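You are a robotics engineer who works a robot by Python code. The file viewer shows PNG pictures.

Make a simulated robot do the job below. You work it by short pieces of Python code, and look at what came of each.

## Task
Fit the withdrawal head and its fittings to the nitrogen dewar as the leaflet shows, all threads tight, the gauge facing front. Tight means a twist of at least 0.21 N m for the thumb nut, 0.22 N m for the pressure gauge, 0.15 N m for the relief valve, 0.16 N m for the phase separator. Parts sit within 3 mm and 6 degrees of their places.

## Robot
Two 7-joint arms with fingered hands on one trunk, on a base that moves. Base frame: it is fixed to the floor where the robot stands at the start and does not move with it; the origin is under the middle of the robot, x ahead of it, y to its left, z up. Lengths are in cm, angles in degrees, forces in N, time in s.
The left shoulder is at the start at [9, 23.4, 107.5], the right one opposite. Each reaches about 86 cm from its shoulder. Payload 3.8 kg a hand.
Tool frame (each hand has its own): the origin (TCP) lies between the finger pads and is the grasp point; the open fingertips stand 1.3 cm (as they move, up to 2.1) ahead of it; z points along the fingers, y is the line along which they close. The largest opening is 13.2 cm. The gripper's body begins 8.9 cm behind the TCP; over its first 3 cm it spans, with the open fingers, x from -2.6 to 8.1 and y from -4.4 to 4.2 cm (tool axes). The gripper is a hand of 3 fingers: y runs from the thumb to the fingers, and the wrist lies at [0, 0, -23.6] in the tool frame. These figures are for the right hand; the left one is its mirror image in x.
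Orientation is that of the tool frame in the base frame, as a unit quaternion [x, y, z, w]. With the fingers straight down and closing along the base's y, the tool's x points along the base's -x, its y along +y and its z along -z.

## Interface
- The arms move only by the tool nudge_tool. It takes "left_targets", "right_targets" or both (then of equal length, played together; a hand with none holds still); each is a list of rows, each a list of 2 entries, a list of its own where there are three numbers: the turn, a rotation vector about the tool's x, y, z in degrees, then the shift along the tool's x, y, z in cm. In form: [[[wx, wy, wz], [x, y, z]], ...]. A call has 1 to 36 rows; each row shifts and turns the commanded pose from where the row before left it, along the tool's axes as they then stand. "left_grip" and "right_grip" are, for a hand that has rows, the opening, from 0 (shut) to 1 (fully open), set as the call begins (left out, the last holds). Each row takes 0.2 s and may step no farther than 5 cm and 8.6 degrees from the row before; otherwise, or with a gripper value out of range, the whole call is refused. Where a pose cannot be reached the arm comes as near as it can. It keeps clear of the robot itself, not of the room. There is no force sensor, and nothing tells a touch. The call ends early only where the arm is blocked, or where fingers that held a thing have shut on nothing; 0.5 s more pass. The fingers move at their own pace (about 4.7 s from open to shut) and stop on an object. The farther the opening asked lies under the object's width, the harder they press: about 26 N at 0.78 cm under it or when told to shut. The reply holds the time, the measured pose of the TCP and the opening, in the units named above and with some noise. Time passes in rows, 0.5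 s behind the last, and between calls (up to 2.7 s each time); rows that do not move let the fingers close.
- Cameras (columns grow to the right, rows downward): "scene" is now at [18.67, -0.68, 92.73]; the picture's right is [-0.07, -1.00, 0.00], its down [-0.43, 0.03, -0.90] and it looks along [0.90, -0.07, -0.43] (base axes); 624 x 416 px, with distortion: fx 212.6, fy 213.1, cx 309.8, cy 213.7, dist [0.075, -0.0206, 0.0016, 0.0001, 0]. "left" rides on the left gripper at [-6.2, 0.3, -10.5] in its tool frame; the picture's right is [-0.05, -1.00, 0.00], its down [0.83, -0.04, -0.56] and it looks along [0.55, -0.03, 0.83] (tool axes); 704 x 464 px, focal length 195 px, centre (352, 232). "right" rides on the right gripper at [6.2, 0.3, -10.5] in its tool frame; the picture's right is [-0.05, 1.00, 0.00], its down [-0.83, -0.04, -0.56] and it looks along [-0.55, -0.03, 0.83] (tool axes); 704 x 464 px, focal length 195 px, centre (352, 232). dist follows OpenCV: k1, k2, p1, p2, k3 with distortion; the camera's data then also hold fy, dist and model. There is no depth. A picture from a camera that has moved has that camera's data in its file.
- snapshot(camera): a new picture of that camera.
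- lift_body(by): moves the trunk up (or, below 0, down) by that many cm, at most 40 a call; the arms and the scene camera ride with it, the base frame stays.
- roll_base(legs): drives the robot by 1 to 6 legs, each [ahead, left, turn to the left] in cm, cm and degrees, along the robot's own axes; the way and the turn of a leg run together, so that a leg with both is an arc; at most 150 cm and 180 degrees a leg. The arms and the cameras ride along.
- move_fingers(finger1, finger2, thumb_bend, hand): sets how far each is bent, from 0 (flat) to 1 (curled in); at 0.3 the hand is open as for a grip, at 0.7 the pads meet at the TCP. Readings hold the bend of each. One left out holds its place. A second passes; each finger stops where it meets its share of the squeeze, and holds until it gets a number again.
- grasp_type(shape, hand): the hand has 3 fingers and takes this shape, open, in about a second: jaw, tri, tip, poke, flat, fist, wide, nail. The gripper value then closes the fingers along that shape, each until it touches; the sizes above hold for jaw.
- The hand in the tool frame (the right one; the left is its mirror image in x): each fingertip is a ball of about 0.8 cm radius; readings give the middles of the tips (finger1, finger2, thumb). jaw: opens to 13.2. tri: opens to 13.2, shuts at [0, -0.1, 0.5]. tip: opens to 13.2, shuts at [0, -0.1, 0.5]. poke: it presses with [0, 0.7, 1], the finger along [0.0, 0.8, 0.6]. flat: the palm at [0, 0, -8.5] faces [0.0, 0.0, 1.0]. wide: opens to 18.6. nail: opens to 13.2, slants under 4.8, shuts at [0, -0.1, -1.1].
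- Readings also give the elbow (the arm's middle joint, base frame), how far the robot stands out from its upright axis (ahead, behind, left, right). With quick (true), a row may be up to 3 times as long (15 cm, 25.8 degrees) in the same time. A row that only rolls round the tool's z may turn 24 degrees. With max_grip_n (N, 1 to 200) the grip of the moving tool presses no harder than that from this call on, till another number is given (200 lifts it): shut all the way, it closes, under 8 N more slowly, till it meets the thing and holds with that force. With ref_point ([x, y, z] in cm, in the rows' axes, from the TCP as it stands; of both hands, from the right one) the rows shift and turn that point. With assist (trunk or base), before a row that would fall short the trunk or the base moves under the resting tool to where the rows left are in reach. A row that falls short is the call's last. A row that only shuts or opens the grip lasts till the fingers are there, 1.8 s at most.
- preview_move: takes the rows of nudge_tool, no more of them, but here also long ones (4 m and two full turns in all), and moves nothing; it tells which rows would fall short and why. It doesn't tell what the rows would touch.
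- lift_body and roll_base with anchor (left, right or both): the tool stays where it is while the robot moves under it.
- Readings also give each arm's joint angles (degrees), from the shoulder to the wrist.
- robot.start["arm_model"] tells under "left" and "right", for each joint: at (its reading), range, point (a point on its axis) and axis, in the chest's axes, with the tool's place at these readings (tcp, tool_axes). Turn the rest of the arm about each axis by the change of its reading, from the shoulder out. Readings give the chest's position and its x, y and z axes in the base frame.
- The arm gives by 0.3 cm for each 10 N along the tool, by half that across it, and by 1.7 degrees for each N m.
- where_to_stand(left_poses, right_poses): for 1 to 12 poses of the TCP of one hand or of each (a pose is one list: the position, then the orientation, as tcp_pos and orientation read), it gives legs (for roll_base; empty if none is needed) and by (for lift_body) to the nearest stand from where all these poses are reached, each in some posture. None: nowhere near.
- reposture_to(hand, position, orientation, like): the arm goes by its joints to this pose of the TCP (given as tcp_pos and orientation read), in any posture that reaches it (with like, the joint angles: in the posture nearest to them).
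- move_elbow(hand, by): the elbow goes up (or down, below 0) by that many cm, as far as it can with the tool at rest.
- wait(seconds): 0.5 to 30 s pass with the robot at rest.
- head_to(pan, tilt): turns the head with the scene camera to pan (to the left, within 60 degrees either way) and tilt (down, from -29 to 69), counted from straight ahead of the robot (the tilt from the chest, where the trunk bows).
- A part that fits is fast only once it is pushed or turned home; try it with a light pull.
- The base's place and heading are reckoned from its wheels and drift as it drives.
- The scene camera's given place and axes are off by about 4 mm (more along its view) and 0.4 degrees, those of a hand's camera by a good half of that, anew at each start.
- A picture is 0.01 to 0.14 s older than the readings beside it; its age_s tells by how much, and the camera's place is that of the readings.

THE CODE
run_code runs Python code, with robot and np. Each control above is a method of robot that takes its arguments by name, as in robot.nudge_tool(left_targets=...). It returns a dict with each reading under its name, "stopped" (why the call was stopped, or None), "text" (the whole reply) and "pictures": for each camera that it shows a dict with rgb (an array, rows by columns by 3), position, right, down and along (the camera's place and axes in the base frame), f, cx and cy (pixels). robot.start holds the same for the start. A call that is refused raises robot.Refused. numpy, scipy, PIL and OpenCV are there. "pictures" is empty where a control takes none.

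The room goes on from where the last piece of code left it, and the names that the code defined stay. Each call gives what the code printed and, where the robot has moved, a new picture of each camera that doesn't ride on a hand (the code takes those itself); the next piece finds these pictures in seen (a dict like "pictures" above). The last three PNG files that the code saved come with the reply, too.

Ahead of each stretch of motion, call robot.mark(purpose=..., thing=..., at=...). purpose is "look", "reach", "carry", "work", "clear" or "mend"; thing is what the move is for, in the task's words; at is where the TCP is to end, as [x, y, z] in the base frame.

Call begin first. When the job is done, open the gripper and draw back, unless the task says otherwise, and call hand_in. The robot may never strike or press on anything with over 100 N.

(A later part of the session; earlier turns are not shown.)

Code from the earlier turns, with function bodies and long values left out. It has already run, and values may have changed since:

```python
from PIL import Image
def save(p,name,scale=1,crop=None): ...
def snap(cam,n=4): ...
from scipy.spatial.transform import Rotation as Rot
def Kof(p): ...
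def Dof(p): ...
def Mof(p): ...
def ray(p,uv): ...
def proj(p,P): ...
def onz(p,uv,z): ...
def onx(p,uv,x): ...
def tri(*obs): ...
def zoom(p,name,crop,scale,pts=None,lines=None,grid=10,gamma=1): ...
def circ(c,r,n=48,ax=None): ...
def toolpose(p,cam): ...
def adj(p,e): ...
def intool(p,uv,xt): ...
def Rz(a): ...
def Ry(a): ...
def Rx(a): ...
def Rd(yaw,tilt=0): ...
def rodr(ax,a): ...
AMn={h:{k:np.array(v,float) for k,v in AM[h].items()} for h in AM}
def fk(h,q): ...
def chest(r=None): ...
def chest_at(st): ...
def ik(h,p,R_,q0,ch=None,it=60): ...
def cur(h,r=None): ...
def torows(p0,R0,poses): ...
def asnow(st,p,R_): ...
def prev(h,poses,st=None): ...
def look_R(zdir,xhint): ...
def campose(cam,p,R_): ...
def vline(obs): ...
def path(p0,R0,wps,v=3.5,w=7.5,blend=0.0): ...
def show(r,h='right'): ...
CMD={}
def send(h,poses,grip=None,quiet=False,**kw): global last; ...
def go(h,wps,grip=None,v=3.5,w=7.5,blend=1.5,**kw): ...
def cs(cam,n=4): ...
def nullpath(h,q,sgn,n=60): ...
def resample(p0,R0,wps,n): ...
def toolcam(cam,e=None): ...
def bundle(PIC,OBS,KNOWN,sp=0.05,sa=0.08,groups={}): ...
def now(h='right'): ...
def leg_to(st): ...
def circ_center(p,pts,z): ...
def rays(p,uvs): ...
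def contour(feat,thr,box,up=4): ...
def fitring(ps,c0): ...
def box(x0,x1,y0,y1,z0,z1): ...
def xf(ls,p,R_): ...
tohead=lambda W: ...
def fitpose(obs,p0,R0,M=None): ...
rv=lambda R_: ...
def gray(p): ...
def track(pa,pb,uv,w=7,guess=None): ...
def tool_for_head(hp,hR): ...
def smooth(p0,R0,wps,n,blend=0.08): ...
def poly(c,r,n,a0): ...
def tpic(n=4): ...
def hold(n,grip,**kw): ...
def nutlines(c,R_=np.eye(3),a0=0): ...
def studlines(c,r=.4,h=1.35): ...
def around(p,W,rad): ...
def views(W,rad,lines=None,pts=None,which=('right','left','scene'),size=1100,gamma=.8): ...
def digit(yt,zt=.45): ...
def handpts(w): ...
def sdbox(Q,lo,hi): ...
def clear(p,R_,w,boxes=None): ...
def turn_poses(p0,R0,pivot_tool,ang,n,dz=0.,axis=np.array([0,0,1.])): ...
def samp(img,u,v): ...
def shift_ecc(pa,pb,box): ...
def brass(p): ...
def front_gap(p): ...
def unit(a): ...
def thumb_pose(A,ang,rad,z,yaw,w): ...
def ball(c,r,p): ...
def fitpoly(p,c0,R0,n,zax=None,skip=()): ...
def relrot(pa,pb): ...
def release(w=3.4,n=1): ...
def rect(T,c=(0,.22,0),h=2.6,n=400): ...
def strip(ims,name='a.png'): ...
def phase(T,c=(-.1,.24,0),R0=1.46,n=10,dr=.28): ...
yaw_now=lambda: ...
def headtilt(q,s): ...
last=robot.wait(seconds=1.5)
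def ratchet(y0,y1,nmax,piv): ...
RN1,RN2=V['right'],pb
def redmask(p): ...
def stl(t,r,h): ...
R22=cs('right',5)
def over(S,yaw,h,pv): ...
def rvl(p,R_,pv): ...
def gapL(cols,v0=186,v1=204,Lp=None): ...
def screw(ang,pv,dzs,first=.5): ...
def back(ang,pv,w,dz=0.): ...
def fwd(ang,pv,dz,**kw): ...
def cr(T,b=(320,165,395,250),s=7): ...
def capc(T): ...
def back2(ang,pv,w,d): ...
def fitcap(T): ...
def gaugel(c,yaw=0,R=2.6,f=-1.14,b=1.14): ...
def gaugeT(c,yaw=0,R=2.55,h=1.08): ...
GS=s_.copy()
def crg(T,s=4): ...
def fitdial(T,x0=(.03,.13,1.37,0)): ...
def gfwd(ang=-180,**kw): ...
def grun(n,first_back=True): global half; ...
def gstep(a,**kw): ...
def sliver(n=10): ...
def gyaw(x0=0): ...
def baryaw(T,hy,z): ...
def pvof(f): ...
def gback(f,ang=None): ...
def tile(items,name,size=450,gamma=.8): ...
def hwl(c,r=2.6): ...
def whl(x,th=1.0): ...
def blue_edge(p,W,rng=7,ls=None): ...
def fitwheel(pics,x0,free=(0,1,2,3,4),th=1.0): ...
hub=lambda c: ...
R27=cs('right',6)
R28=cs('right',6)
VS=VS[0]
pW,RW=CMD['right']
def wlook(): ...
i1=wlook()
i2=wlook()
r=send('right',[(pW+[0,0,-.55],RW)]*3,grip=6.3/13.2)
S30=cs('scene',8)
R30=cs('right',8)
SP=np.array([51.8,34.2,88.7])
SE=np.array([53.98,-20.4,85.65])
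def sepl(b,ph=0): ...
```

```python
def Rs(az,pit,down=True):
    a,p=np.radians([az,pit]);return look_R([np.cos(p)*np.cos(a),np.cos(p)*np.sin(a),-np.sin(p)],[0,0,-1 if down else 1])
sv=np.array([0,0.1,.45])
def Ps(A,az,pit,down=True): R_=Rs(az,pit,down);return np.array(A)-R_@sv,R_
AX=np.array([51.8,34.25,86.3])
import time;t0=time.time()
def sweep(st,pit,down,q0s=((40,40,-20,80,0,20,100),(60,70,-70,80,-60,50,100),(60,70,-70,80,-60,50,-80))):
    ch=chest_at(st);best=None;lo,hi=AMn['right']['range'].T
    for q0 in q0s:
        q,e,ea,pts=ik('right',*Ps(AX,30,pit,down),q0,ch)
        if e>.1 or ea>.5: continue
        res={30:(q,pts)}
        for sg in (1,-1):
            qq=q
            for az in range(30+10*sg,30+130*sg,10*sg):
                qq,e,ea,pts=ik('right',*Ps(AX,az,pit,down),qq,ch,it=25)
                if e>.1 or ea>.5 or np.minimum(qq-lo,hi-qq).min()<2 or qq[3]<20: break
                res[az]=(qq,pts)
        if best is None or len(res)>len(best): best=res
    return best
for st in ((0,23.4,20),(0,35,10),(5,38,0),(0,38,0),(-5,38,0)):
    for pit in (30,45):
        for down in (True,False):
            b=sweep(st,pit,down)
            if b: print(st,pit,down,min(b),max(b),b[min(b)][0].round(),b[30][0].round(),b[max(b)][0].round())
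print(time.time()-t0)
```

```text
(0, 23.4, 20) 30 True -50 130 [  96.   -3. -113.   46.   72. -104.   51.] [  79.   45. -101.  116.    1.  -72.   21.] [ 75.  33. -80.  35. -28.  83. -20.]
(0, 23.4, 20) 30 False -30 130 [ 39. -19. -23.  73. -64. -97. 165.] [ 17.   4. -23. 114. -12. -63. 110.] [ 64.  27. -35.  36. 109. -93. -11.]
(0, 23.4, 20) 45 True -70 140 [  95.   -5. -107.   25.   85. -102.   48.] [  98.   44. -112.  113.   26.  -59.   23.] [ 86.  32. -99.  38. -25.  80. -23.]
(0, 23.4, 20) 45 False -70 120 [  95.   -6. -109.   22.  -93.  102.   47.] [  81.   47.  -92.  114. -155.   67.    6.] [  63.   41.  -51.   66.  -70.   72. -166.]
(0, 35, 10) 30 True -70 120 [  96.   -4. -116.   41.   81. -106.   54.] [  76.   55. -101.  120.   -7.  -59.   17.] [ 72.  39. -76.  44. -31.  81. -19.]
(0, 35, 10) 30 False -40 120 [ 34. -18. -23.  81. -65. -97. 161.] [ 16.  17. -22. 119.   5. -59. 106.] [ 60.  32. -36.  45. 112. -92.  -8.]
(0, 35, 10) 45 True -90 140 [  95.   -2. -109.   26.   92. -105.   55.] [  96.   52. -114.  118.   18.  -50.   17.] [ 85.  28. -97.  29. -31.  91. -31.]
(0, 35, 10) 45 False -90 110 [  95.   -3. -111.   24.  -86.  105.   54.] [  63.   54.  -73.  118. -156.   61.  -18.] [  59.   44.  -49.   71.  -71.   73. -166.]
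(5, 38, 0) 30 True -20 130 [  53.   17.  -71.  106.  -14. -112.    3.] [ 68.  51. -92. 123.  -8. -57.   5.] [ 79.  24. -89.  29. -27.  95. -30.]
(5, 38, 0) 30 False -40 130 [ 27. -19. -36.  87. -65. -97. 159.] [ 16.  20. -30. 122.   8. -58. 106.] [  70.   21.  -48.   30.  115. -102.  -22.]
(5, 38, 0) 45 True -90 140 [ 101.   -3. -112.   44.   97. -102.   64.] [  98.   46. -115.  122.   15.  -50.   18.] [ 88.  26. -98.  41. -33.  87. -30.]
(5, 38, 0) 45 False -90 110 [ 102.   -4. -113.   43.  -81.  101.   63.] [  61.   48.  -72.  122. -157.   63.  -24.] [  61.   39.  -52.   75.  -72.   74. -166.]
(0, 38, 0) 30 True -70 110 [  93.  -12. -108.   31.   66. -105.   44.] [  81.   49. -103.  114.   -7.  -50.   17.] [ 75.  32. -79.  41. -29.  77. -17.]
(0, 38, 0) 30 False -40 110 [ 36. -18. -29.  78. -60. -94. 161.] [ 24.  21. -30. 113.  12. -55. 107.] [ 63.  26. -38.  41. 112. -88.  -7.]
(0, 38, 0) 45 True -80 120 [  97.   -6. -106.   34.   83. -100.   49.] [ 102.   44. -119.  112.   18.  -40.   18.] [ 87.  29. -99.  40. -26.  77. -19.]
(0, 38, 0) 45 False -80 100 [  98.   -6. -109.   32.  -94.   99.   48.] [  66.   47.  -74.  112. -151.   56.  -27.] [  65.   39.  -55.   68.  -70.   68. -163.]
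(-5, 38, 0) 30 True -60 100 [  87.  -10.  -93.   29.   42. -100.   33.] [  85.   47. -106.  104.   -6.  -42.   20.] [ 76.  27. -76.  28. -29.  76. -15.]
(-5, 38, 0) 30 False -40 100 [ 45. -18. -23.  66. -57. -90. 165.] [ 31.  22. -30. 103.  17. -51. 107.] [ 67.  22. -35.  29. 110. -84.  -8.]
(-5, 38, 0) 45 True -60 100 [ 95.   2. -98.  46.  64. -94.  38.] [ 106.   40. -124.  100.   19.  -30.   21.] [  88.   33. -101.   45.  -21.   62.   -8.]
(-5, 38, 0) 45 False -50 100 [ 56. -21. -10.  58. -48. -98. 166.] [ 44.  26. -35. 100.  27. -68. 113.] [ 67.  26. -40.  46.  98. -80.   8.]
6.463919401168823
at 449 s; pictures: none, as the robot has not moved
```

```python
SE=np.array([53.98,-20.32,85.65]);SG=SE+[0,0,3.55]
p0,R0=CMD['right'];pg,Rg=Ps(SG,-25,35)
wps=[(p0+[0,0,3.5],R0),(np.array([60,22,103.]),Rs(75,85)),(np.array([52,-8,98.]),Rs(0,50)),(pg-Rg[:,2]*5,Rg)]
ps=path(p0,R0,wps,4,8.2,.7);print(len(ps),prev('right',ps))
q=np.array(last['right_joint angles'])
for p,R_ in ps[::3]+ps[-1:]:
    q,e,ea,pts=ik('right',p,R_,q,it=30);print(p.round(1),q.round(),round(e,2),pts[3].round(),pts[5].round())
for st in ((0,33,20),(2,35,12),(4,36,8)):
    D=lambda a,p:Ps(AX,a,p)
    seq=[(p0+[0,0,3.5],R0),(np.array([52,-8,98.]),Rs(0,50)),(pg+[0,0,5],Rg)]+[asnow(st,*x) for x in [(np.array([42,10,90.]),Rs(-25,35)),(np.array([45,30,86.]),Rs(-45,35))]+[D(a,35) for a in range(-60,101,20)]+[D(a,45) for a in range(80,-81,-20)]+[D(a,45) for a in range(-60,101,20)]]
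    print(st,robot.preview_move(right_targets=torows(*cur('right'),seq))['text'])
Image.fromarray(np.vstack([np.clip(p['rgb'],0,255).astype('uint8') for p in (RN1,R30)])).resize((1056,1392)).save('a.png')
```

```text
21 right hand would fall short: row 10, 11, 12, 13, 14, 15, 16, 18, 19, 20 (row 10: joint 4 at its end (1 is at the shoulder); short by 2.0 cm and 5.0 degrees; another posture of the arm reaches the last pose; with assist the robot looks for a place from which the rows are in reach)
right fingertips at the last pose, as now bent (base frame): [[51.3, -14.6, 91.2], [52.5, -15.3, 93.2], [48.4, -22.2, 92.3]]
[ 68.3  38.5 101.3] [102.  47. -81.  89. -78.  87.  71.] 0.0 [ 62.   9. 126.] [ 68.  39. 125.]
[ 63.9  29.8 103. ] [103.  66. -82. 112. -75.  82.  89.] 0.0 [ 59.  -1. 129.] [ 64.  29. 127.]
[ 59.5  20.  102.7] [101.  89. -82. 134. -77.  76. 105.] 0.0 [ 52. -12. 129.] [ 58.  17. 126.]
[ 57.2  11.4 101.2] [ 92. 116. -81. 144. -89.  65. 118.] 4.89 [ 40. -20. 130.] [ 54.   6. 125.]
[54.9  2.8 99.8] [  83.  147.  -91.  144. -102.   46.  120.] 12.51 [ 23. -20. 132.] [ 48.  -7. 123.]
[52.6 -5.8 98.4] [  69.  147. -107.  144. -142.   23.  153.] 8.59 [ 23. -18. 134.] [ 44. -11. 115.]
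[ 50.7 -14.3  94.6] [  89.  147. -139.  144. -164.   33.  169.] 7.85 [ 22. -21. 128.] [ 40. -10. 107.]
[ 49.9 -18.5  92.3] [  95.  147. -147.  144. -164.   39.  172.] 10.34 [ 22. -21. 126.] [ 40.  -9. 106.]
(0, 33, 20) right hand would fall short: row 2, 3, 4, 5, 6, 7, 8, 9, 10, 11, 12, 19, 20, 21, 22, 23, 24, 25, 26, 27, 28 (row 2: joint 4, 6 at its end (1 is at the shoulder); short by 25.9 cm and 56.0 degrees; another posture of the arm reaches the last pose; with assist the robot looks for a place from which the rows are in reach)
right fingertips at the last pose, as now bent (base frame): [[67.6, 30.6, 85.3], [67.5, 32.2, 87.1], [75.5, 32.7, 86.3]]
(2, 35, 12) right hand would fall short: row 2, 3, 4, 5, 6, 7, 8, 9, 10, 11, 12, 19, 20, 21, 22, 23, 24, 25, 26, 27, 28 (row 2: joint 4, 6 at its end (1 is at the shoulder); short by 25.9 cm and 56.0 degrees; another posture of the arm reaches the last pose; with assist the robot looks for a place from which the rows are in reach)
right fingertips at the last pose, as now bent (base frame): [[65.5, 35.0, 85.3], [65.1, 36.6, 87.1], [73.0, 38.2, 86.3]]
(4, 36, 8) right hand would fall short: row 2, 3, 4, 5, 6, 7, 8, 9, 10, 11, 12, 19, 20, 21, 22, 23, 24, 25, 26, 27, 28 (row 2: joint 4, 6 at its end (1 is at the shoulder); short by 25.9 cm and 56.0 degrees; another posture of the arm reaches the last pose; with assist the robot looks for a place from which the rows are in reach)
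right fingertips at the last pose, as now bent (base frame): [[63.3, 36.8, 85.3], [62.8, 38.4, 87.1], [70.6, 40.5, 86.3]]
at 449 s; pictures: scene, a.png
```

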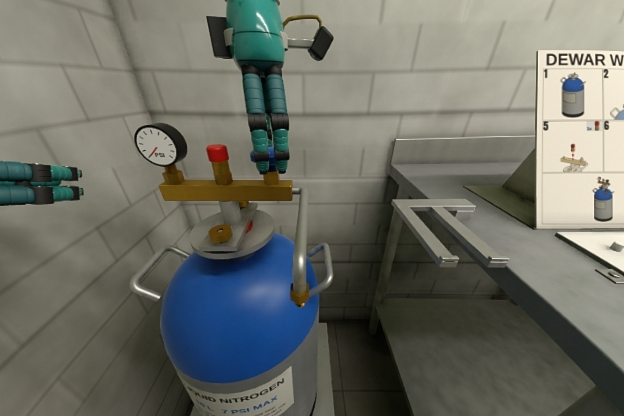

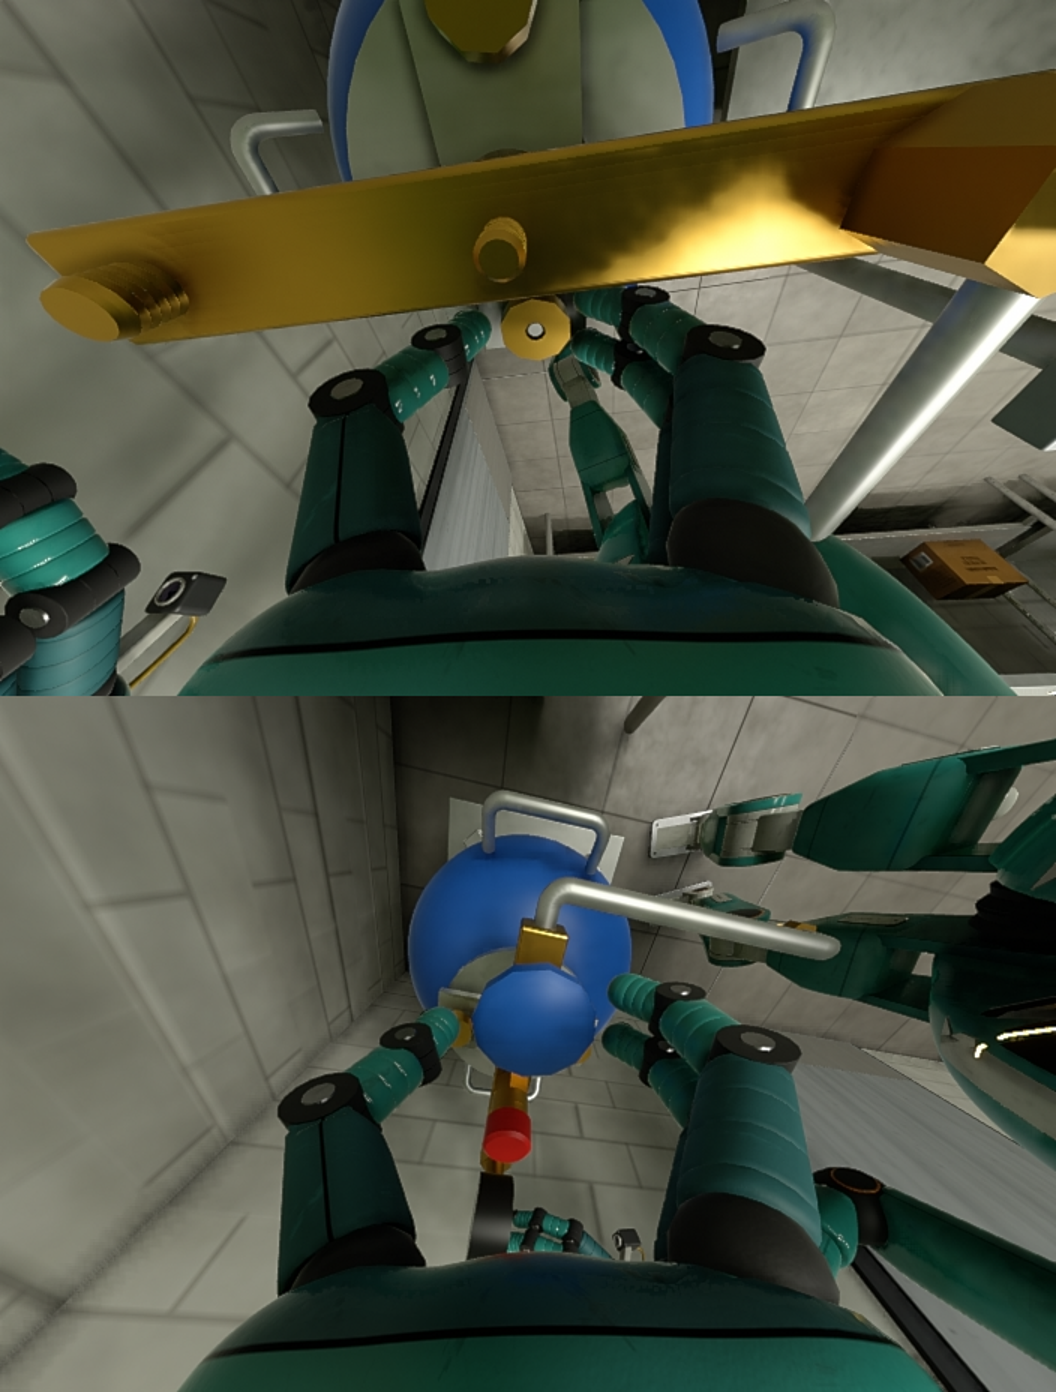

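```python
def fromnow(st,p,R_):
    b=last['robot x, y, heading'];D=Rz(st[2]-b[2]);return np.array([st[0],st[1],0])+D@(np.array(p)-[b[0],b[1],0]),D@R_
pc,Rc=cur('right');pg,Rg=Ps(SG,-25,35)
for st in ((0,24,20),(0,30,12),(2,33,10),(-2,33,10)):
    a0=fromnow(st,pc+[0,0,3.5],Rc);D=lambda a,p:Ps(AX,a,p)
    seqw=[a0,(np.array([54,20,101.]),Rs(80,55)),(np.array([55,-2,98.]),Rs(25,38)),(pg-Rg[:,2]*5,Rg),(pg,Rg),(pg+[0,0,5],Rg),(np.array([46,8,92.]),Rs(-25,35)),(np.array([46,28,86.]),Rs(-45,35))]+[D(a,35) for a in range(-60,101,20)]+[D(a,45) for a in range(80,-81,-20)]
    print(st,a0[0],robot.preview_move(right_targets=torows(pc,Rc,[asnow(st,*x) for x in seqw]))['text'].split('\n')[0])
    q=np.array(last['right_joint angles']);ch=chest_at(st);pp=fromnow(st,pc,Rc)
    for i,x in enumerate(seqw):
        for p,R_ in path(*pp,[x],5,10): q,e,ea,pts=ik('right',p,R_,q,ch,it=15)
        pp=x
        if st==(0,30,12): print('  ',i+1,q.round(),round(e,2),pts[3].round(),pts[5].round())
```

```text
(0, 24, 20) [ 48.53  31.65 102.75] right hand would fall short: row 4, 5, 7, 8, 9, 10, 11, 12, 13, 14, 15, 22, 23, 24, 25, 26 (row 4: joint 5 at its end (1 is at the shoulder); short by 2.9 cm and 8.0 degrees; the last pose is in reach with the trunk moved by -10.0 cm; with assist the robot looks for a place from which the rows are in reach)
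(0, 30, 12) [ 49.13  30.82 102.75] right hand would fall short: row 7, 8, 9, 10, 11, 12, 13, 14, 15, 22, 23, 24, 25, 26 (row 7: joint 5, 7 at its end (1 is at the shoulder); short by 18.5 cm and 1.0 degrees; another posture of the arm reaches the last pose; with assist the robot looks for a place from which the rows are in reach)
   1 [100.  47. -75.  90. -80.  91.  72.] 0.0 [ 39.   3. 125.] [ 49.  31. 126.]
   2 [ 76.  78. -65. 100. -67.  57.  55.] 0.0 [ 31. -15. 121.] [ 52.   7. 120.]
   3 [  52.  111.  -70.  120. -136.   11.  148.] 0.0 [ 16. -23. 128.] [ 38. -10. 113.]
   4 [ 116.  113. -147.  125. -164.   49.  172.] 1.01 [ 14. -23. 127.] [ 33. -10. 108.]
   5 [  76.  105. -113.  116. -164.   42.  172.] 4.07 [ 18. -22. 126.] [ 36. -13. 104.]
   6 [  76.  110. -105.  119. -164.   46.  172.] 0.86 [ 16. -23. 127.] [ 36. -12. 108.]
   7 [  32.   55.  -45.  142. -164.  115.  172.] 6.12 [ 25. -14. 101.] [ 28.  16. 106.]
   8 [  51.   13.  -65.  106. -164.  115.  172.] 13.44 [29. 11. 95.] [ 26.  40. 101.]
   9 [  66.   -3.  -55.   61. -164.  115.  172.] 7.83 [ 30.  22. 101.] [ 39.  51. 101.]
   10 [  61.    8.  -62.   83. -164.  115.  172.] 7.39 [32. 16. 99.] [ 35.  46. 101.]
   11 [  59.   18.  -66.   99. -164.  112.  172.] 6.31 [33. 10. 99.] [ 32.  40. 101.]
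   12 [  58.   30.  -70.  111. -164.   98.  172.] 6.05 [ 34.   4. 101.] [ 32.  33. 101.]
   13 [  58.   42.  -73.  117. -164.   77.  172.] 4.81 [ 34.  -2. 104.] [ 33.  27. 100.]
   14 [  42.   45.  -52.  116. -164.   54.  140.] 0.56 [29. -7. 99.] [ 37.  21. 100.]
   15 [  44.   52.  -52.  109. -135.   35.  108.] 0.0 [ 29. -10. 102.] [ 42.  17. 100.]
   16 [ 58.  57. -66.  96. -76.  26.  50.] 0.0 [ 33.  -9. 108.] [ 48.  15. 100.]
   17 [ 58.  48. -57.  77. -58.  53.  16.] 0.0 [ 34.  -5. 106.] [ 55.  15. 100.]
   18 [ 68.  57. -74.  97. -85.  32.  65.] 0.0 [ 35.  -8. 112.] [ 49.  17. 103.]
   19 [  64.   56.  -71.  108. -129.   37.  119.] 0.0 [ 34.  -8. 110.] [ 43.  19. 103.]
   20 [  51.   46.  -56.  114. -152.   62.  139.] 0.0 [ 32.  -6. 103.] [ 39.  23. 103.]
   21 [  51.   36.  -56.  114. -164.   82.  157.] 0.45 [ 32.  -1. 100.] [ 36.  28. 103.]
   22 [  57.   28.  -61.  108. -164.   98.  172.] 1.86 [ 34.   4. 100.] [ 35.  34. 103.]
   23 [  57.   17.  -57.   97. -164.  111.  172.] 4.09 [32. 10. 99.] [ 35.  40. 104.]
   24 [  59.    8.  -52.   84. -164.  115.  172.] 6.07 [31. 15. 99.] [ 37.  44. 104.]
   25 [  63.   -1.  -46.   68. -164.  115.  172.] 7.87 [ 30.  20. 100.] [ 40.  48. 104.]
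   26 [  73.   -8.  -38.   43. -164.  115.  172.] 6.58 [ 30.  25. 105.] [ 46.  51. 104.]
(2, 33, 10) [ 51.12  32.1  102.75] right hand would fall short: row 7, 8, 9, 10, 11, 12, 13, 14, 15, 22, 23, 24, 25, 26 (row 7: joint 5, 7 at its end (1 is at the shoulder); short by 17.3 cm and 1.0 degrees; another posture of the arm reaches the last pose; with assist the robot looks for a place from which the rows are in reach)
(-2, 33, 10) [ 47.12  32.1  102.75] right hand would fall short: row 7, 8, 9, 10, 11, 12, 13, 14, 22, 23, 24, 25, 26 (row 7: joint 5, 7 at its end (1 is at the shoulder); short by 14.7 cm and 1.0 degrees; another posture of the arm reaches the last pose; with assist the robot looks for a place from which the rows are in reach)
at 449 s; pictures: scene
```

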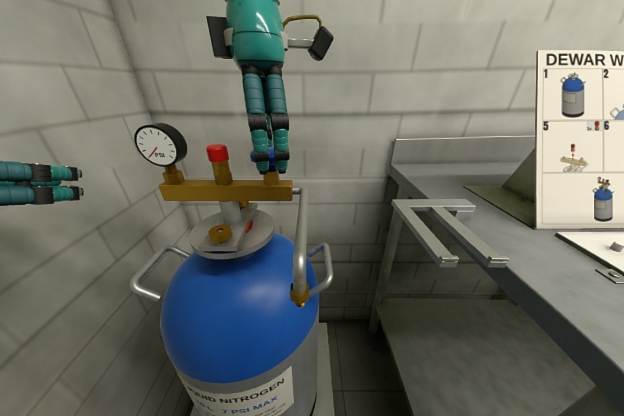

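```python
def simseq(st,q,seq,pr=True):
    ch=chest_at(st);pp=seq[0];q,e,ea,pts=ik('right',*pp,q,ch);out=[q]
    if pr: print('   0',q.round(),round(e,2),pts[3].round(),pts[5].round())
    for i,x in enumerate(seq[1:]):
        mx=0
        for p,R_ in path(*pp,[x],5,10): q1,e,ea,pts=ik('right',p,R_,q,ch,it=12);mx=max(mx,np.abs(q1-q).max());q=q1
        pp=x;out.append(q)
        if pr: print('  ',i+1,q.round(),round(e,2),pts[3].round(),pts[5].round(),round(mx))
    return out
D=lambda a,p:Ps(AX,a,p)
for st in ((0,30,12),(-3,32,10)):
  for q0 in ((50,100,-80,115,35,-45,-10),(15,80,-45,110,60,-60,-40)):
    print(st,q0);simseq(st,q0,[(pg-Rg[:,2]*5,Rg),(pg,Rg),(pg+[0,0,5],Rg),(np.array([48,8,92.]),Rs(0,35)),D(20,35),D(60,35),D(100,35),D(60,45),D(20,45),D(-20,45),D(-70,45),D(-20,45),D(20,45),D(60,45),D(100,45)])
```

```text
(0, 30, 12) (50, 100, -80, 115, 35, -45, -10)
   0 [ 41. 110. -75. 126.   7. -53.  33.] 0.0 [ 15. -23. 127.] [ 32. -10. 106.]
   1 [ 41. 104. -75. 116.   7. -49.  31.] 0.0 [ 18. -23. 124.] [ 36. -12. 103.] 11
   2 [ 44. 110. -73. 119.  15. -47.  25.] 0.0 [ 16. -23. 127.] [ 36. -12. 108.] 8
   3 [ 49.  84. -71. 143.   5. -78.  13.] 0.0 [ 25. -20. 116.] [ 29.   8. 106.] 7
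   4 [ 61.  42. -76. 116.   5. -77.  -2.] 0.0 [ 35.  -2. 105.] [ 33.  27. 100.] 8
   5 [ 71.  60. -88. 109.  17. -20. -25.] 0.0 [ 35.  -9. 113.] [ 42.  17. 100.] 15
   6 [  93.   49. -120.   77.   15.   39.  -29.] 0.0 [ 39.  -0. 120.] [ 55.  15. 100.] 16
   7 [  93.   56. -111.  108.   26.  -19.  -15.] 0.0 [ 38.  -4. 122.] [ 43.  19. 103.] 12
   8 [ 83.  45. -94. 114.  25. -70.  10.] 0.0 [ 39.   1. 115.] [ 36.  28. 103.] 14
   9 [  83.   25.  -87.   96.   38. -100.   33.] 0.0 [ 39.  11. 112.] [ 36.  40. 103.] 9
   10 [  89.    2.  -86.   44.   60. -110.   51.] 0.0 [ 34.  24. 112.] [ 46.  50. 103.] 12
   11 [  96.   24. -102.   96.   51.  -90.   44.] 0.0 [ 39.  14. 118.] [ 36.  40. 103.] 12
   12 [  97.   42. -111.  114.   27.  -63.   25.] 0.0 [ 40.   5. 121.] [ 36.  28. 103.] 8
   13 [  98.   54. -117.  108.   15.  -17.   -1.] 0.0 [ 38.  -2. 123.] [ 43.  19. 103.] 12
   14 [  99.   48. -122.   81.    2.   34.  -14.] 0.0 [ 39.   1. 123.] [ 55.  17. 103.] 13
(0, 30, 12) (15, 80, -45, 110, 60, -60, -40)
   0 [ -8. 110. -25. 124.   9. -52.  33.] 0.0 [ 15. -23. 127.] [ 32. -10. 106.]
   1 [ -3.  95. -22. 114.  12. -50.  15.] 0.0 [ 14. -25. 119.] [ 36. -12. 103.] 18
   2 [ -9. 109. -17. 117.  18. -47.  23.] 0.0 [ 15. -23. 127.] [ 36. -12. 108.] 13
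   3 [ 20.  71. -35. 142.   6. -80.  -8.] 0.0 [ 19. -20. 106.] [ 29.   8. 106.] 7
   4 [ 43.  34. -56. 116.  -1. -77. -23.] 0.0 [29. -2. 96.] [ 33.  27. 100.] 7
   5 [ 56.  58. -68. 109.  37. -27. -54.] 0.0 [ 32. -10. 108.] [ 42.  17. 100.] 13
   6 [ 102.   43. -137.   77.   38.   44.  -43.] 0.0 [ 39.   4. 123.] [ 55.  15. 100.] 38
   7 [ 81.  58. -95. 108.  42. -25. -39.] 0.0 [ 37.  -6. 117.] [ 43.  19. 103.] 16
   8 [ 70.  44. -78. 114.  22. -75.  -3.] 0.0 [ 37.  -1. 109.] [ 36.  28. 103.] 13
   9 [  72.   23.  -74.   96.   26. -107.   22.] 0.0 [ 37.  10. 106.] [ 36.  40. 103.] 9
   10 [  84.    1.  -74.   44.   46. -114.   47.] 0.0 [ 34.  24. 109.] [ 46.  50. 103.] 12
   11 [ 89.  25. -94.  96.  44. -96.  38.] 0.0 [ 39.  12. 115.] [ 36.  40. 103.] 12
   12 [  91.   43. -104.  114.   26.  -66.   18.] 0.0 [ 39.   3. 119.] [ 36.  28. 103.] 8
   13 [  95.   55. -113.  108.   22.  -18.  -11.] 0.0 [ 38.  -3. 122.] [ 43.  19. 103.] 13
   14 [ 102.   46. -128.   80.   11.   34.  -20.] 0.0 [ 39.   3. 124.] [ 55.  17. 103.] 14
(-3, 32, 10) (50, 100, -80, 115, 35, -45, -10)
   0 [ 44. 106. -73. 118.  12. -48.  25.] 0.0 [ 12. -21. 125.] [ 32. -10. 106.]
   1 [ 44.  99. -73. 106.  12. -44.  23.] 0.0 [ 15. -21. 122.] [ 36. -12. 103.] 11
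   2 [ 48. 104. -72. 110.  20. -43.  16.] 0.0 [ 13. -21. 125.] [ 36. -12. 108.] 8
   3 [ 52.  84. -71. 137.   8. -69.  11.] 0.0 [ 20. -18. 117.] [ 29.   8. 106.] 6
   4 [ 63.  44. -76. 112.   7. -69.  -3.] 0.0 [ 31.  -2. 106.] [ 33.  27. 100.] 7
   5 [ 76.  59. -93. 102.  22. -12. -28.] 0.0 [ 31.  -7. 115.] [ 42.  17. 100.] 15
   6 [  92.   44. -121.   65.   14.   48.  -27.] 0.0 [ 35.   3. 119.] [ 55.  15. 100.] 16
   7 [  98.   53. -118.  101.   23.  -10.  -11.] 0.0 [ 34.  -1. 123.] [ 43.  19. 103.] 12
   8 [ 88.  45. -99. 109.  27. -61.  10.] 0.0 [ 35.   2. 117.] [ 36.  28. 103.] 14
   9 [ 87.  27. -91.  92.  41. -93.  31.] 0.0 [ 35.  12. 114.] [ 36.  40. 103.] 9
   10 [  90.   -1.  -88.   34.   60. -105.   43.] 0.0 [ 30.  26. 112.] [ 46.  50. 103.] 15
   11 [  95.   26. -101.   92.   48.  -86.   38.] 0.0 [ 36.  14. 118.] [ 36.  40. 103.] 15
   12 [  95.   44. -108.  109.   28.  -57.   18.] 0.0 [ 36.   4. 121.] [ 36.  28. 103.] 8
   13 [  98.   53. -118.  101.   22.  -10.   -9.] 0.0 [ 34.  -1. 123.] [ 43.  19. 103.] 13
   14 [  99.   43. -125.   69.    7.   42.  -17.] 0.0 [ 35.   4. 122.] [ 55.  17. 103.] 13
(-3, 32, 10) (15, 80, -45, 110, 60, -60, -40)
   0 [  0. 100. -23. 116.  17. -50.  15.] 0.0 [ 10. -23. 122.] [ 32. -10. 106.]
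   1 [  8.  89. -26. 105.  18. -47.   3.] 0.0 [ 11. -23. 116.] [ 36. -12. 103.] 12
   2 [  7.  98. -23. 108.  25. -47.   4.] 0.0 [ 11. -22. 121.] [ 36. -12. 108.] 8
   3 [ 24.  73. -36. 135.  11. -73. -10.] 0.0 [ 16. -19. 108.] [ 29.   8. 106.] 6
   4 [ 46.  37. -55. 111.   3. -71. -24.] 0.0 [26. -2. 98.] [ 33.  27. 100.] 7
   5 [ 63.  58. -76. 102.  47. -19. -61.] 0.0 [ 30.  -8. 110.] [ 42.  17. 100.] 14
   6 [  99.   39. -137.   65.   34.   52.  -37.] 0.0 [ 36.   6. 121.] [ 55.  15. 100.] 41
   7 [  93.   55. -111.  101.   41.  -12.  -32.] 0.0 [ 34.  -2. 121.] [ 43.  19. 103.] 14
   8 [ 77.  46. -86. 109.  26. -66.  -1.] 0.0 [ 34.  -0. 113.] [ 36.  28. 103.] 15
   9 [ 78.  26. -81.  92.  32. -98.  24.] 0.0 [ 34.  11. 109.] [ 36.  40. 103.] 10
   10 [  87.   -1.  -77.   34.   48. -108.   41.] 0.0 [ 30.  26. 111.] [ 46.  50. 103.] 15
   11 [ 89.  26. -94.  92.  43. -91.  33.] 0.0 [ 35.  12. 115.] [ 36.  40. 103.] 15
   12 [  89.   45. -101.  109.   27.  -60.   12.] 0.0 [ 35.   2. 118.] [ 36.  28. 103.] 9
   13 [  97.   54. -115.  101.   30.  -11.  -19.] 0.0 [ 34.  -1. 123.] [ 43.  19. 103.] 13
   14 [ 101.   41. -131.   69.   15.   43.  -22.] 0.0 [ 36.   5. 123.] [ 55.  17. 103.] 15
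at 449 s; pictures: none, as the robot has not moved
```

```python
p0,R0=CMD['right']
go('right',[(p0+[0,0,4.5],R0)],v=2.5)
st=(-3,30,18);lg=leg_to(st);print(lg)
robot.mark(purpose="reach",thing="phase separator",at=[float(v) for v in pg.round(1)])
last=robot.roll_base(legs=[lg]);print(last['text']);CMD['right']=cur('right')
S31=cs('scene',8);L31=cs('left',8);R31=cs('right',8)
MS=np.array([68.21,45.24,96.14])
ls=[circ(MS+[0,0,4.0],1.25),circ(VS+[0,0,1.25],2.58),circ(SP,.5),poly(SP+[0,0,2.2],1.05,6,0)]+sepl(SE)+gaugel(GS+[0,0,4.15],-3,2.57,-1.1,1.1)
zoom(S31,'a.png',(150,100,624,380),3,lines=ls,grid=0,gamma=.8);zoom(L31,'b.png',(0,50,400,330),3.5,lines=ls,grid=0,gamma=.8);zoom(R31,'c.png',(0,0,704,464),2,lines=ls,grid=0,gamma=.8)
```

```text
t 449.6 stopped None | tcp [ 68.06  38.38 103.75] z [0.003, 0.003, -1.0] yaw -258.23 | w 6.29 [[1.19, 4.0, 0.61], [-1.14, 3.93, 0.5], [-0.02, -4.09, 0.34]] | q [99.3, 46.6, -72.3, 89.0, -81.0, 93.3, 72.1] elb [61.93, 9.2, 124.86]
   err [-0.28 -0.16 -0.19] [ 0.18 -0.14 -0.23]
[-21.470314475986005, 6.853047199264263, -2.1000000000000014]
t: 451.9
left_tcp_pos: [44.47, 62.47, 96.34]
left_orientation: [0.823, -0.117, 0.551, 0.078]
left_gripper_width: 1.64
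left_shape: jaw
left_bend: [0.66, 0.66, 0.65]
left_fingertips: [[-1.21, 1.54, 0.47], [1.2, 1.51, 0.53], [0.0, -1.73, 0.39]]
left_joint angles: [22.8, 16.4, 3.3, 115.5, 42.1, -64.7, -108.4]
left_elbow: [-1.15, 65.21, 88.74]
right_tcp_pos: [45.88, 36.13, 103.7]
right_orientation: [0.763, -0.647, 0.0, -0.001]
right_gripper_width: 6.29
right_shape: jaw
right_bend: [0.51, 0.51, 0.51]
right_fingertips: [[1.19, 4.0, 0.61], [-1.14, 3.93, 0.5], [-0.02, -4.09, 0.34]]
right_joint angles: [99.3, 46.6, -72.3, 89.0, -81.0, 93.3, 72.1]
right_elbow: [38.59, 7.32, 125.14]
trunk travel left (down, up): [-47.8, 0.3]
robot x, y, heading: [-2.8, 30.18, 17.6]
stands out: [58.0, 28.0, 38.5, 41.1]
chest position: [-4.62, 29.73, 118.11]
chest axes: [[0.9432, 0.3026, -0.1371], [-0.3054, 0.9522, 0.0001], [0.1306, 0.0418, 0.9906]]
head pan, tilt: [-22.1, 29.9]
at 452 s; pictures: scene, a.png, b.png, c.png
```

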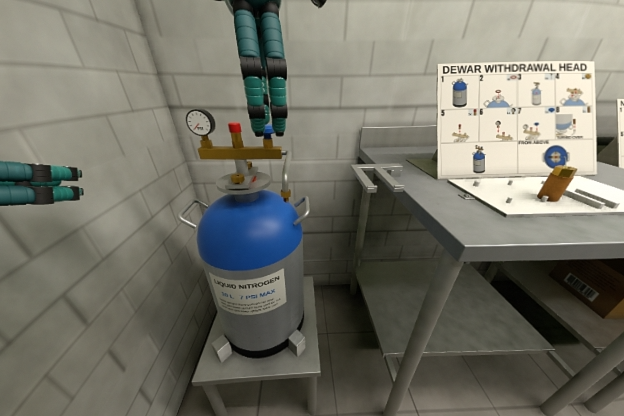

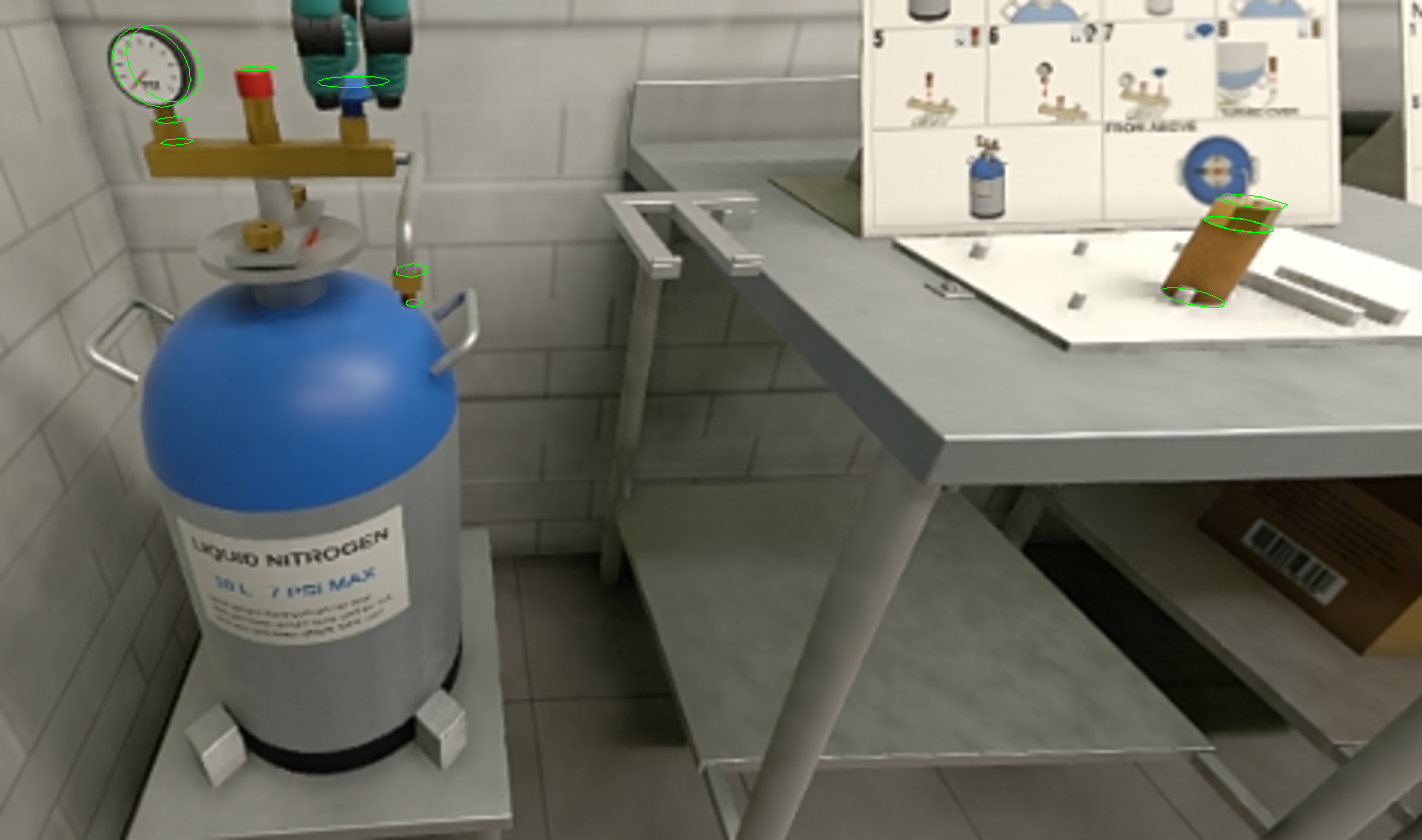

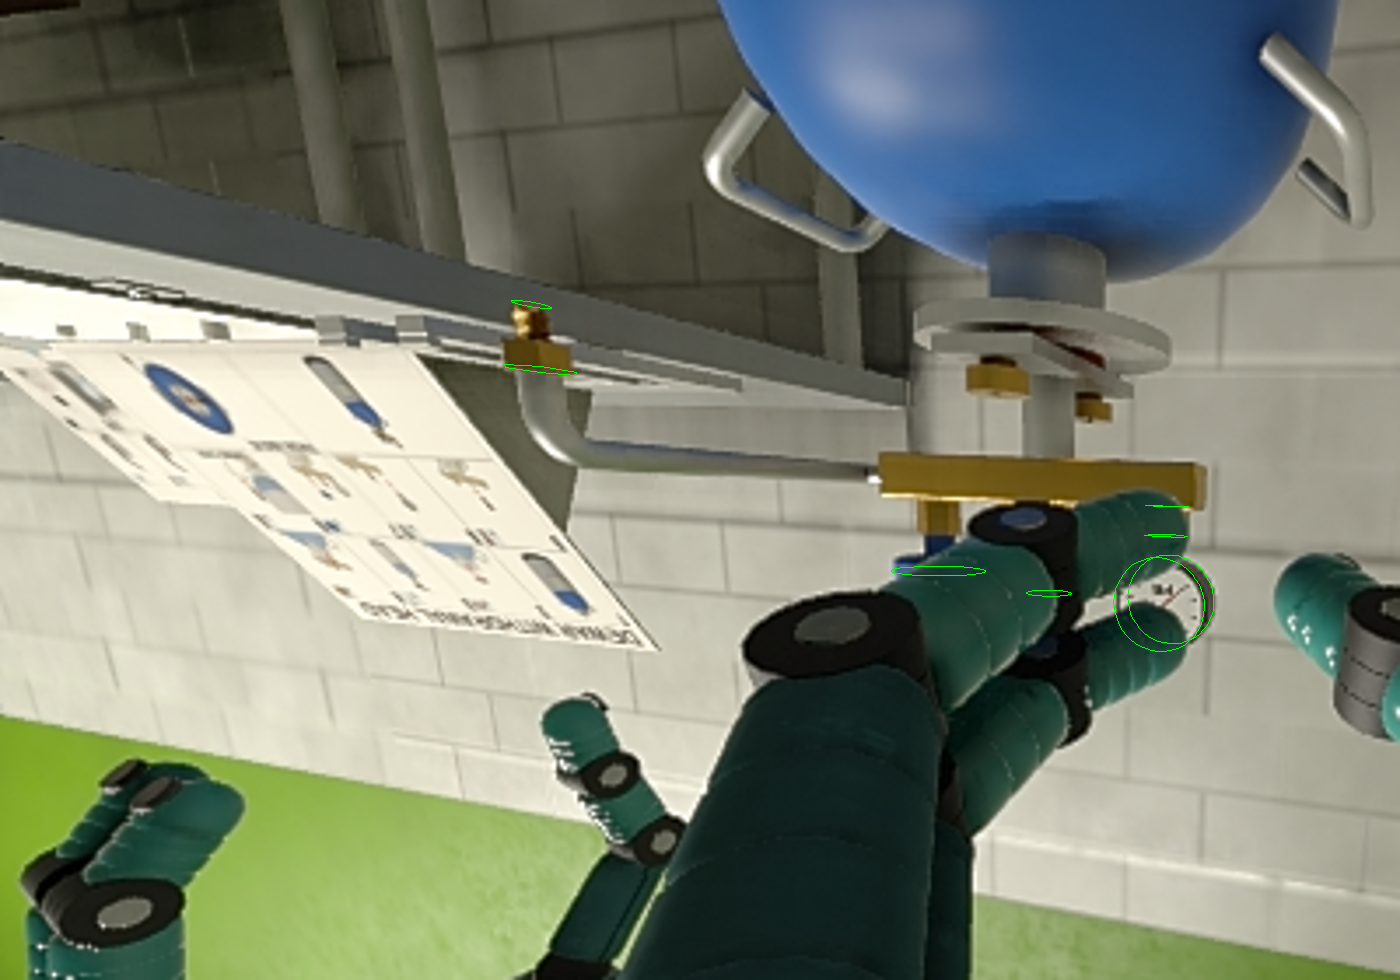

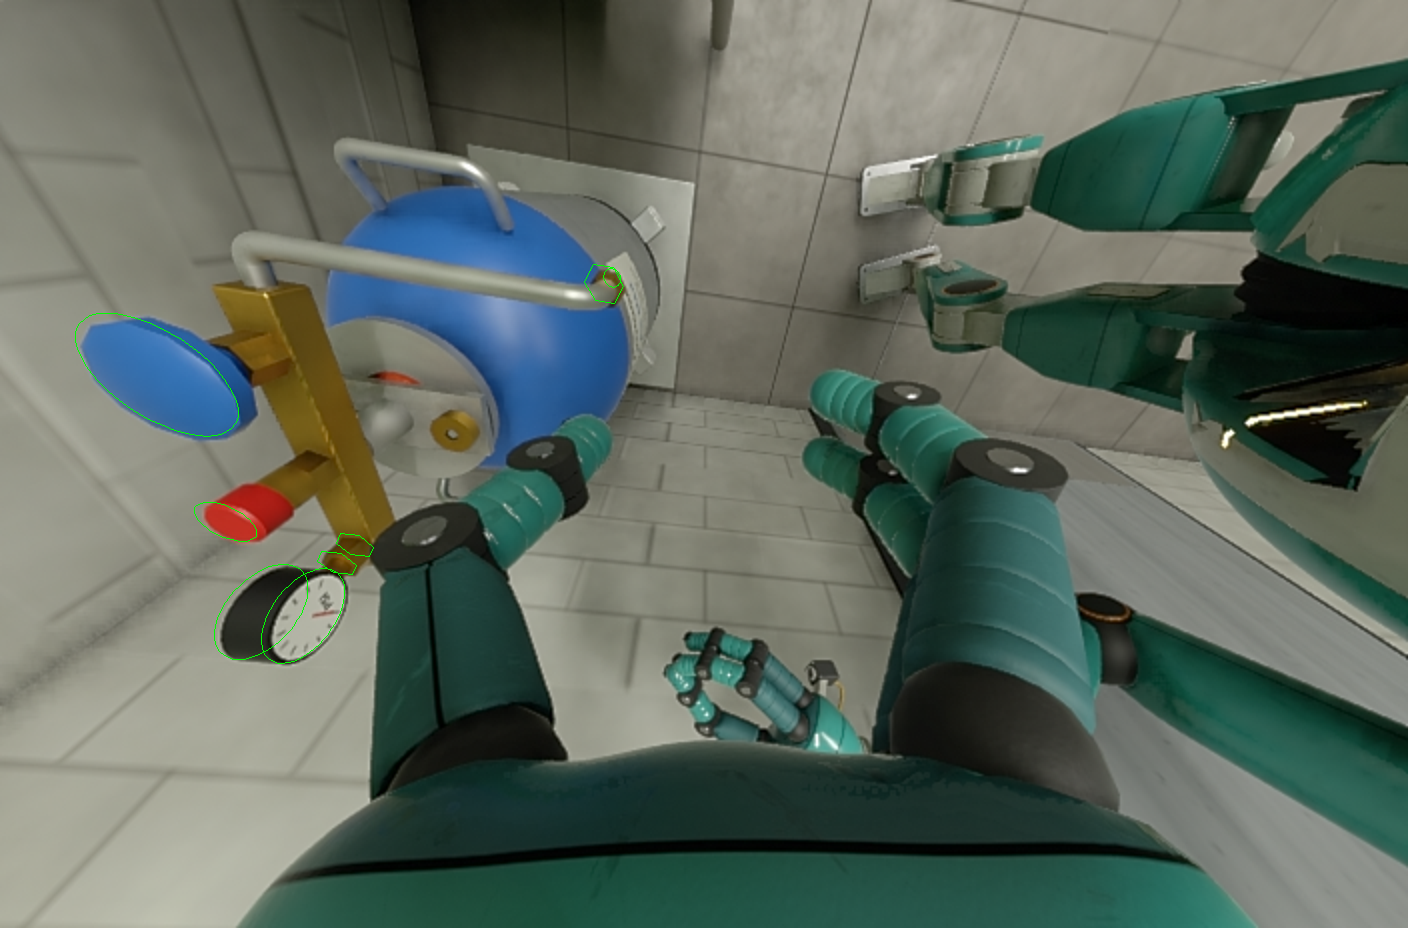

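```python
ch=chest();ppre=pg-Rg[:,2]*7
qa=np.array(last['right_joint angles'])
for q0 in ((50,100,-80,115,15,-45,20),(75,105,-100,115,15,-45,20)):
    qb,e,ea,pts=ik('right',ppre,Rg,q0);print(qb.round(),e,ea,ppre)
    for u in np.linspace(0,1,9):
        p,R_,pts,_=fk('right',qa+(qb-qa)*u);p=ch[0]+ch[1]@p;R_=ch[1]@R_;h=handpts(6.3);W=p+h[:,:3]@R_.T
        print('  ',p.round(1),R_[:,2].round(2),'low',round((W[:,2]-h[:,3]).min(),1),'maxx',W[:,0].max().round(1),'elb',(ch[0]+ch[1]@pts[3]).round(),'sep',(np.sqrt(((W[:,:2]-SE[:2])**2).sum(1)+np.maximum(W[:,2]-92.6,0)**2)-h[:,3]-1.6).min().round(1))
```

```text
[ 39. 117. -78. 128.   5. -51.  40.] 2.040878629308206e-14 2.603318770063691e-14 [ 48.41 -17.83  93.47]
   [ 45.8  36.1 103.7] [ 0.  0. -1.] low 102.4 maxx 51.3 elb [ 39.   7. 125.] sep 50.2
   [ 44.2  36.4 100.3] [-0.17  0.29 -0.94] low 98.5 maxx 50.5 elb [ 38.   1. 123.] sep 44.9
   [44.1 36.1 99.2] [-0.22  0.57 -0.79] low 97.0 maxx 50.5 elb [ 36.  -4. 121.] sep 41.2
   [46.2 34.2 99.2] [-0.1   0.78 -0.62] low 96.7 maxx 51.8 elb [ 34.  -9. 120.] sep 35.0
   [50.1 29.6 98.8] [ 0.15  0.86 -0.49] low 96.1 maxx 54.3 elb [ 30. -14. 120.] sep 28.1
   [54.3 21.5 97.3] [ 0.45  0.77 -0.45] low 94.4 maxx 57.1 elb [ 26. -17. 121.] sep 22.9
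   [56.5  9.9 95. ] [ 0.71  0.5  -0.49] low 92.3 maxx 58.1 elb [ 22. -20. 123.] sep 19.9
   [54.8 -3.9 93.2] [ 0.82  0.1  -0.56] low 91.0 maxx 56.1 elb [ 19. -21. 126.] sep 8.5
   [ 48.4 -17.8  93.5] [ 0.74 -0.35 -0.57] low 91.4 maxx 51.0 elb [ 15. -21. 130.] sep 4.2
[ 55. 117. -94. 129.   5. -52.  37.] 4.563543348959743e-14 3.6197721889841096e-14 [ 48.41 -17.83  93.47]
   [ 45.8  36.1 103.7] [ 0.  0. -1.] low 102.4 maxx 51.3 elb [ 39.   7. 125.] sep 50.2
   [ 44.5  36.3 100.6] [-0.15  0.27 -0.95] low 98.9 maxx 50.7 elb [ 38.   2. 124.] sep 45.2
   [44.3 36.  99.5] [-0.2   0.54 -0.82] low 97.5 maxx 50.7 elb [ 37.  -4. 122.] sep 41.5
   [46.3 34.4 99.5] [-0.1   0.75 -0.66] low 97.2 maxx 52.0 elb [ 34.  -9. 122.] sep 36.4
   [50.2 30.1 99.3] [ 0.14  0.84 -0.53] low 96.8 maxx 54.5 elb [ 31. -13. 122.] sep 29.5
   [54.5 22.3 98.1] [ 0.44  0.76 -0.47] low 95.1 maxx 57.5 elb [ 27. -16. 123.] sep 24.1
   [57.  10.8 95.9] [ 0.71  0.51 -0.49] low 93.2 maxx 58.7 elb [ 23. -19. 124.] sep 20.7
   [55.4 -3.4 93.9] [ 0.83  0.11 -0.55] low 91.8 maxx 56.5 elb [ 19. -21. 127.] sep 8.9
   [ 48.4 -17.8  93.5] [ 0.74 -0.35 -0.57] low 91.4 maxx 51.0 elb [ 15. -21. 129.] sep 4.2
at 452 s; pictures: none, as the robot has not moved
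```

```python
p0,R0=CMD['right'];ps=path(p0,R0,[(np.array([48.,14,102.5]),Rs(80,62))],4,8,0);print(len(ps),prev('right',ps))
q=qa
for p,R_ in ps: q,e,ea,pts=ik('right',p,R_,q,it=11)
print(q.round());qb,e,ea,pts=ik('right',ppre,Rg,(75,105,-100,115,15,-45,20))
def jpath(qa,qb,w):
    ch=chest()
    for u in np.linspace(0,1,9):
        p,R_,pts,_=fk('right',qa+(qb-qa)*u);p=ch[0]+ch[1]@p;R_=ch[1]@R_;h=handpts(w);W=p+h[:,:3]@R_.T
        print('  ',p.round(1),R_[:,2].round(2),'low',round((W[:,2]-h[:,3]).min(),1),'maxx',W[:,0].max().round(1),'sep',(np.sqrt(((W[:,:2]-SE[:2])**2).sum(1)+np.maximum(W[:,2]-92.6,0)**2)-h[:,3]-1.6).min().round(1))
jpath(q,qb,5.5)
```

```text
7 every row is in reach
right fingertips at the last pose, as now bent (base frame): [[43.9, 14.1, 101.4], [44.4, 16.1, 102.7], [52.1, 13.6, 102.2]]
[ 72.  97. -62. 111. -63.  61.  55.]
   [ 48.   14.  102.5] [ 0.08  0.46 -0.88] low 100.7 maxx 52.9 sep 24.7
   [ 48.1  16.1 102.2] [ 0.13  0.62 -0.78] low 100.5 maxx 52.8 sep 24.5
   [ 49.3  16.8 102.3] [ 0.23  0.71 -0.66] low 100.7 maxx 53.5 sep 24.6
   [ 51.3  15.6 102.1] [ 0.38  0.73 -0.57] low 100.2 maxx 54.9 sep 24.2
   [ 53.6  12.2 101.4] [ 0.56  0.66 -0.5 ] low 98.5 maxx 56.2 sep 22.8
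   [55.4  6.7 99.8] [ 0.72  0.5  -0.49] low 96.6 maxx 57.2 sep 19.0
   [55.5 -0.6 97.6] [ 0.82  0.26 -0.51] low 94.8 maxx 56.5 sep 12.0
   [53.3 -9.1 95.3] [ 0.84 -0.04 -0.55] low 92.9 maxx 54.8 sep 4.7
   [ 48.4 -17.8  93.5] [ 0.74 -0.35 -0.57] low 91.4 maxx 50.9 sep 3.9
at 452 s; pictures: scene
```

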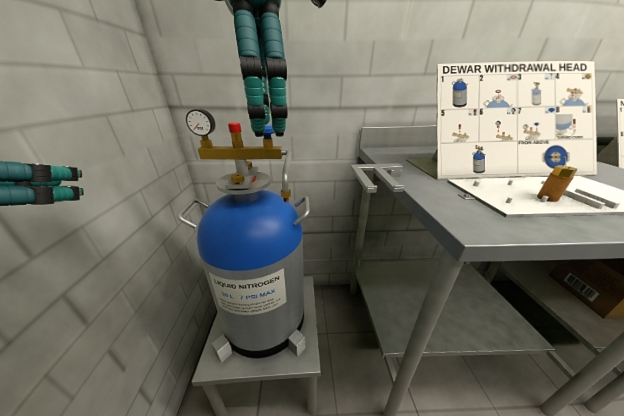

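```python
send('right',ps,grip=5.2/13.2)
ppre2=ppre+[-.3,0,1.8];qb,e,ea,pts=ik('right',ppre2,Rg,(75,105,-100,115,15,-45,20))
last=robot.reposture_to(hand='right',position=[float(v) for v in ppre2],orientation=[float(v) for v in Rot.from_matrix(Rg).as_quat()],like=[float(v) for v in qb]);show(last,'right')
pn,Rn=toolpose(snap('right',8),'right');CMD['right']=(pn,Rn);print(pn-ppre2,np.degrees(Rot.from_matrix(Rn@Rg.T).as_rotvec()))
R32=cs('right',8);b=around(R32,SE+[0,0,3.5],5);zoom(R32,'a.png',b,900/max(b[2]-b[0],b[3]-b[1]),lines=sepl(SE),gamma=.8)
```

```text
t 454.5 stopped None | tcp [ 48.1   14.1  102.56] z [0.082, 0.459, -0.885] yaw 79.88 | w 5.15 [[1.27, 3.32, 0.66], [-1.21, 3.37, 0.44], [0.0, -3.48, 0.36]] | q [68.8, 96.3, -58.7, 110.6, -64.2, 61.7, 55.8] elb [24.89, -17.69, 125.06]
   err [0.1  0.1  0.06] [-0.22  0.03 -0.12]
t 457.7 stopped None | tcp [ 48.06 -17.83  95.31] z [0.743, -0.346, -0.573] yaw -24.9 | w 5.17 [[1.27, 3.32, 0.66], [-1.21, 3.37, 0.44], [0.0, -3.48, 0.36]] | q [51.8, 120.0, -88.6, 130.1, 7.6, -50.3, 35.9] elb [13.56, -20.91, 130.94]
[ 0.03 -0.14 -0.07] [-0.14 -0.11  0.14]
at 458 s; pictures: scene, a.png
```

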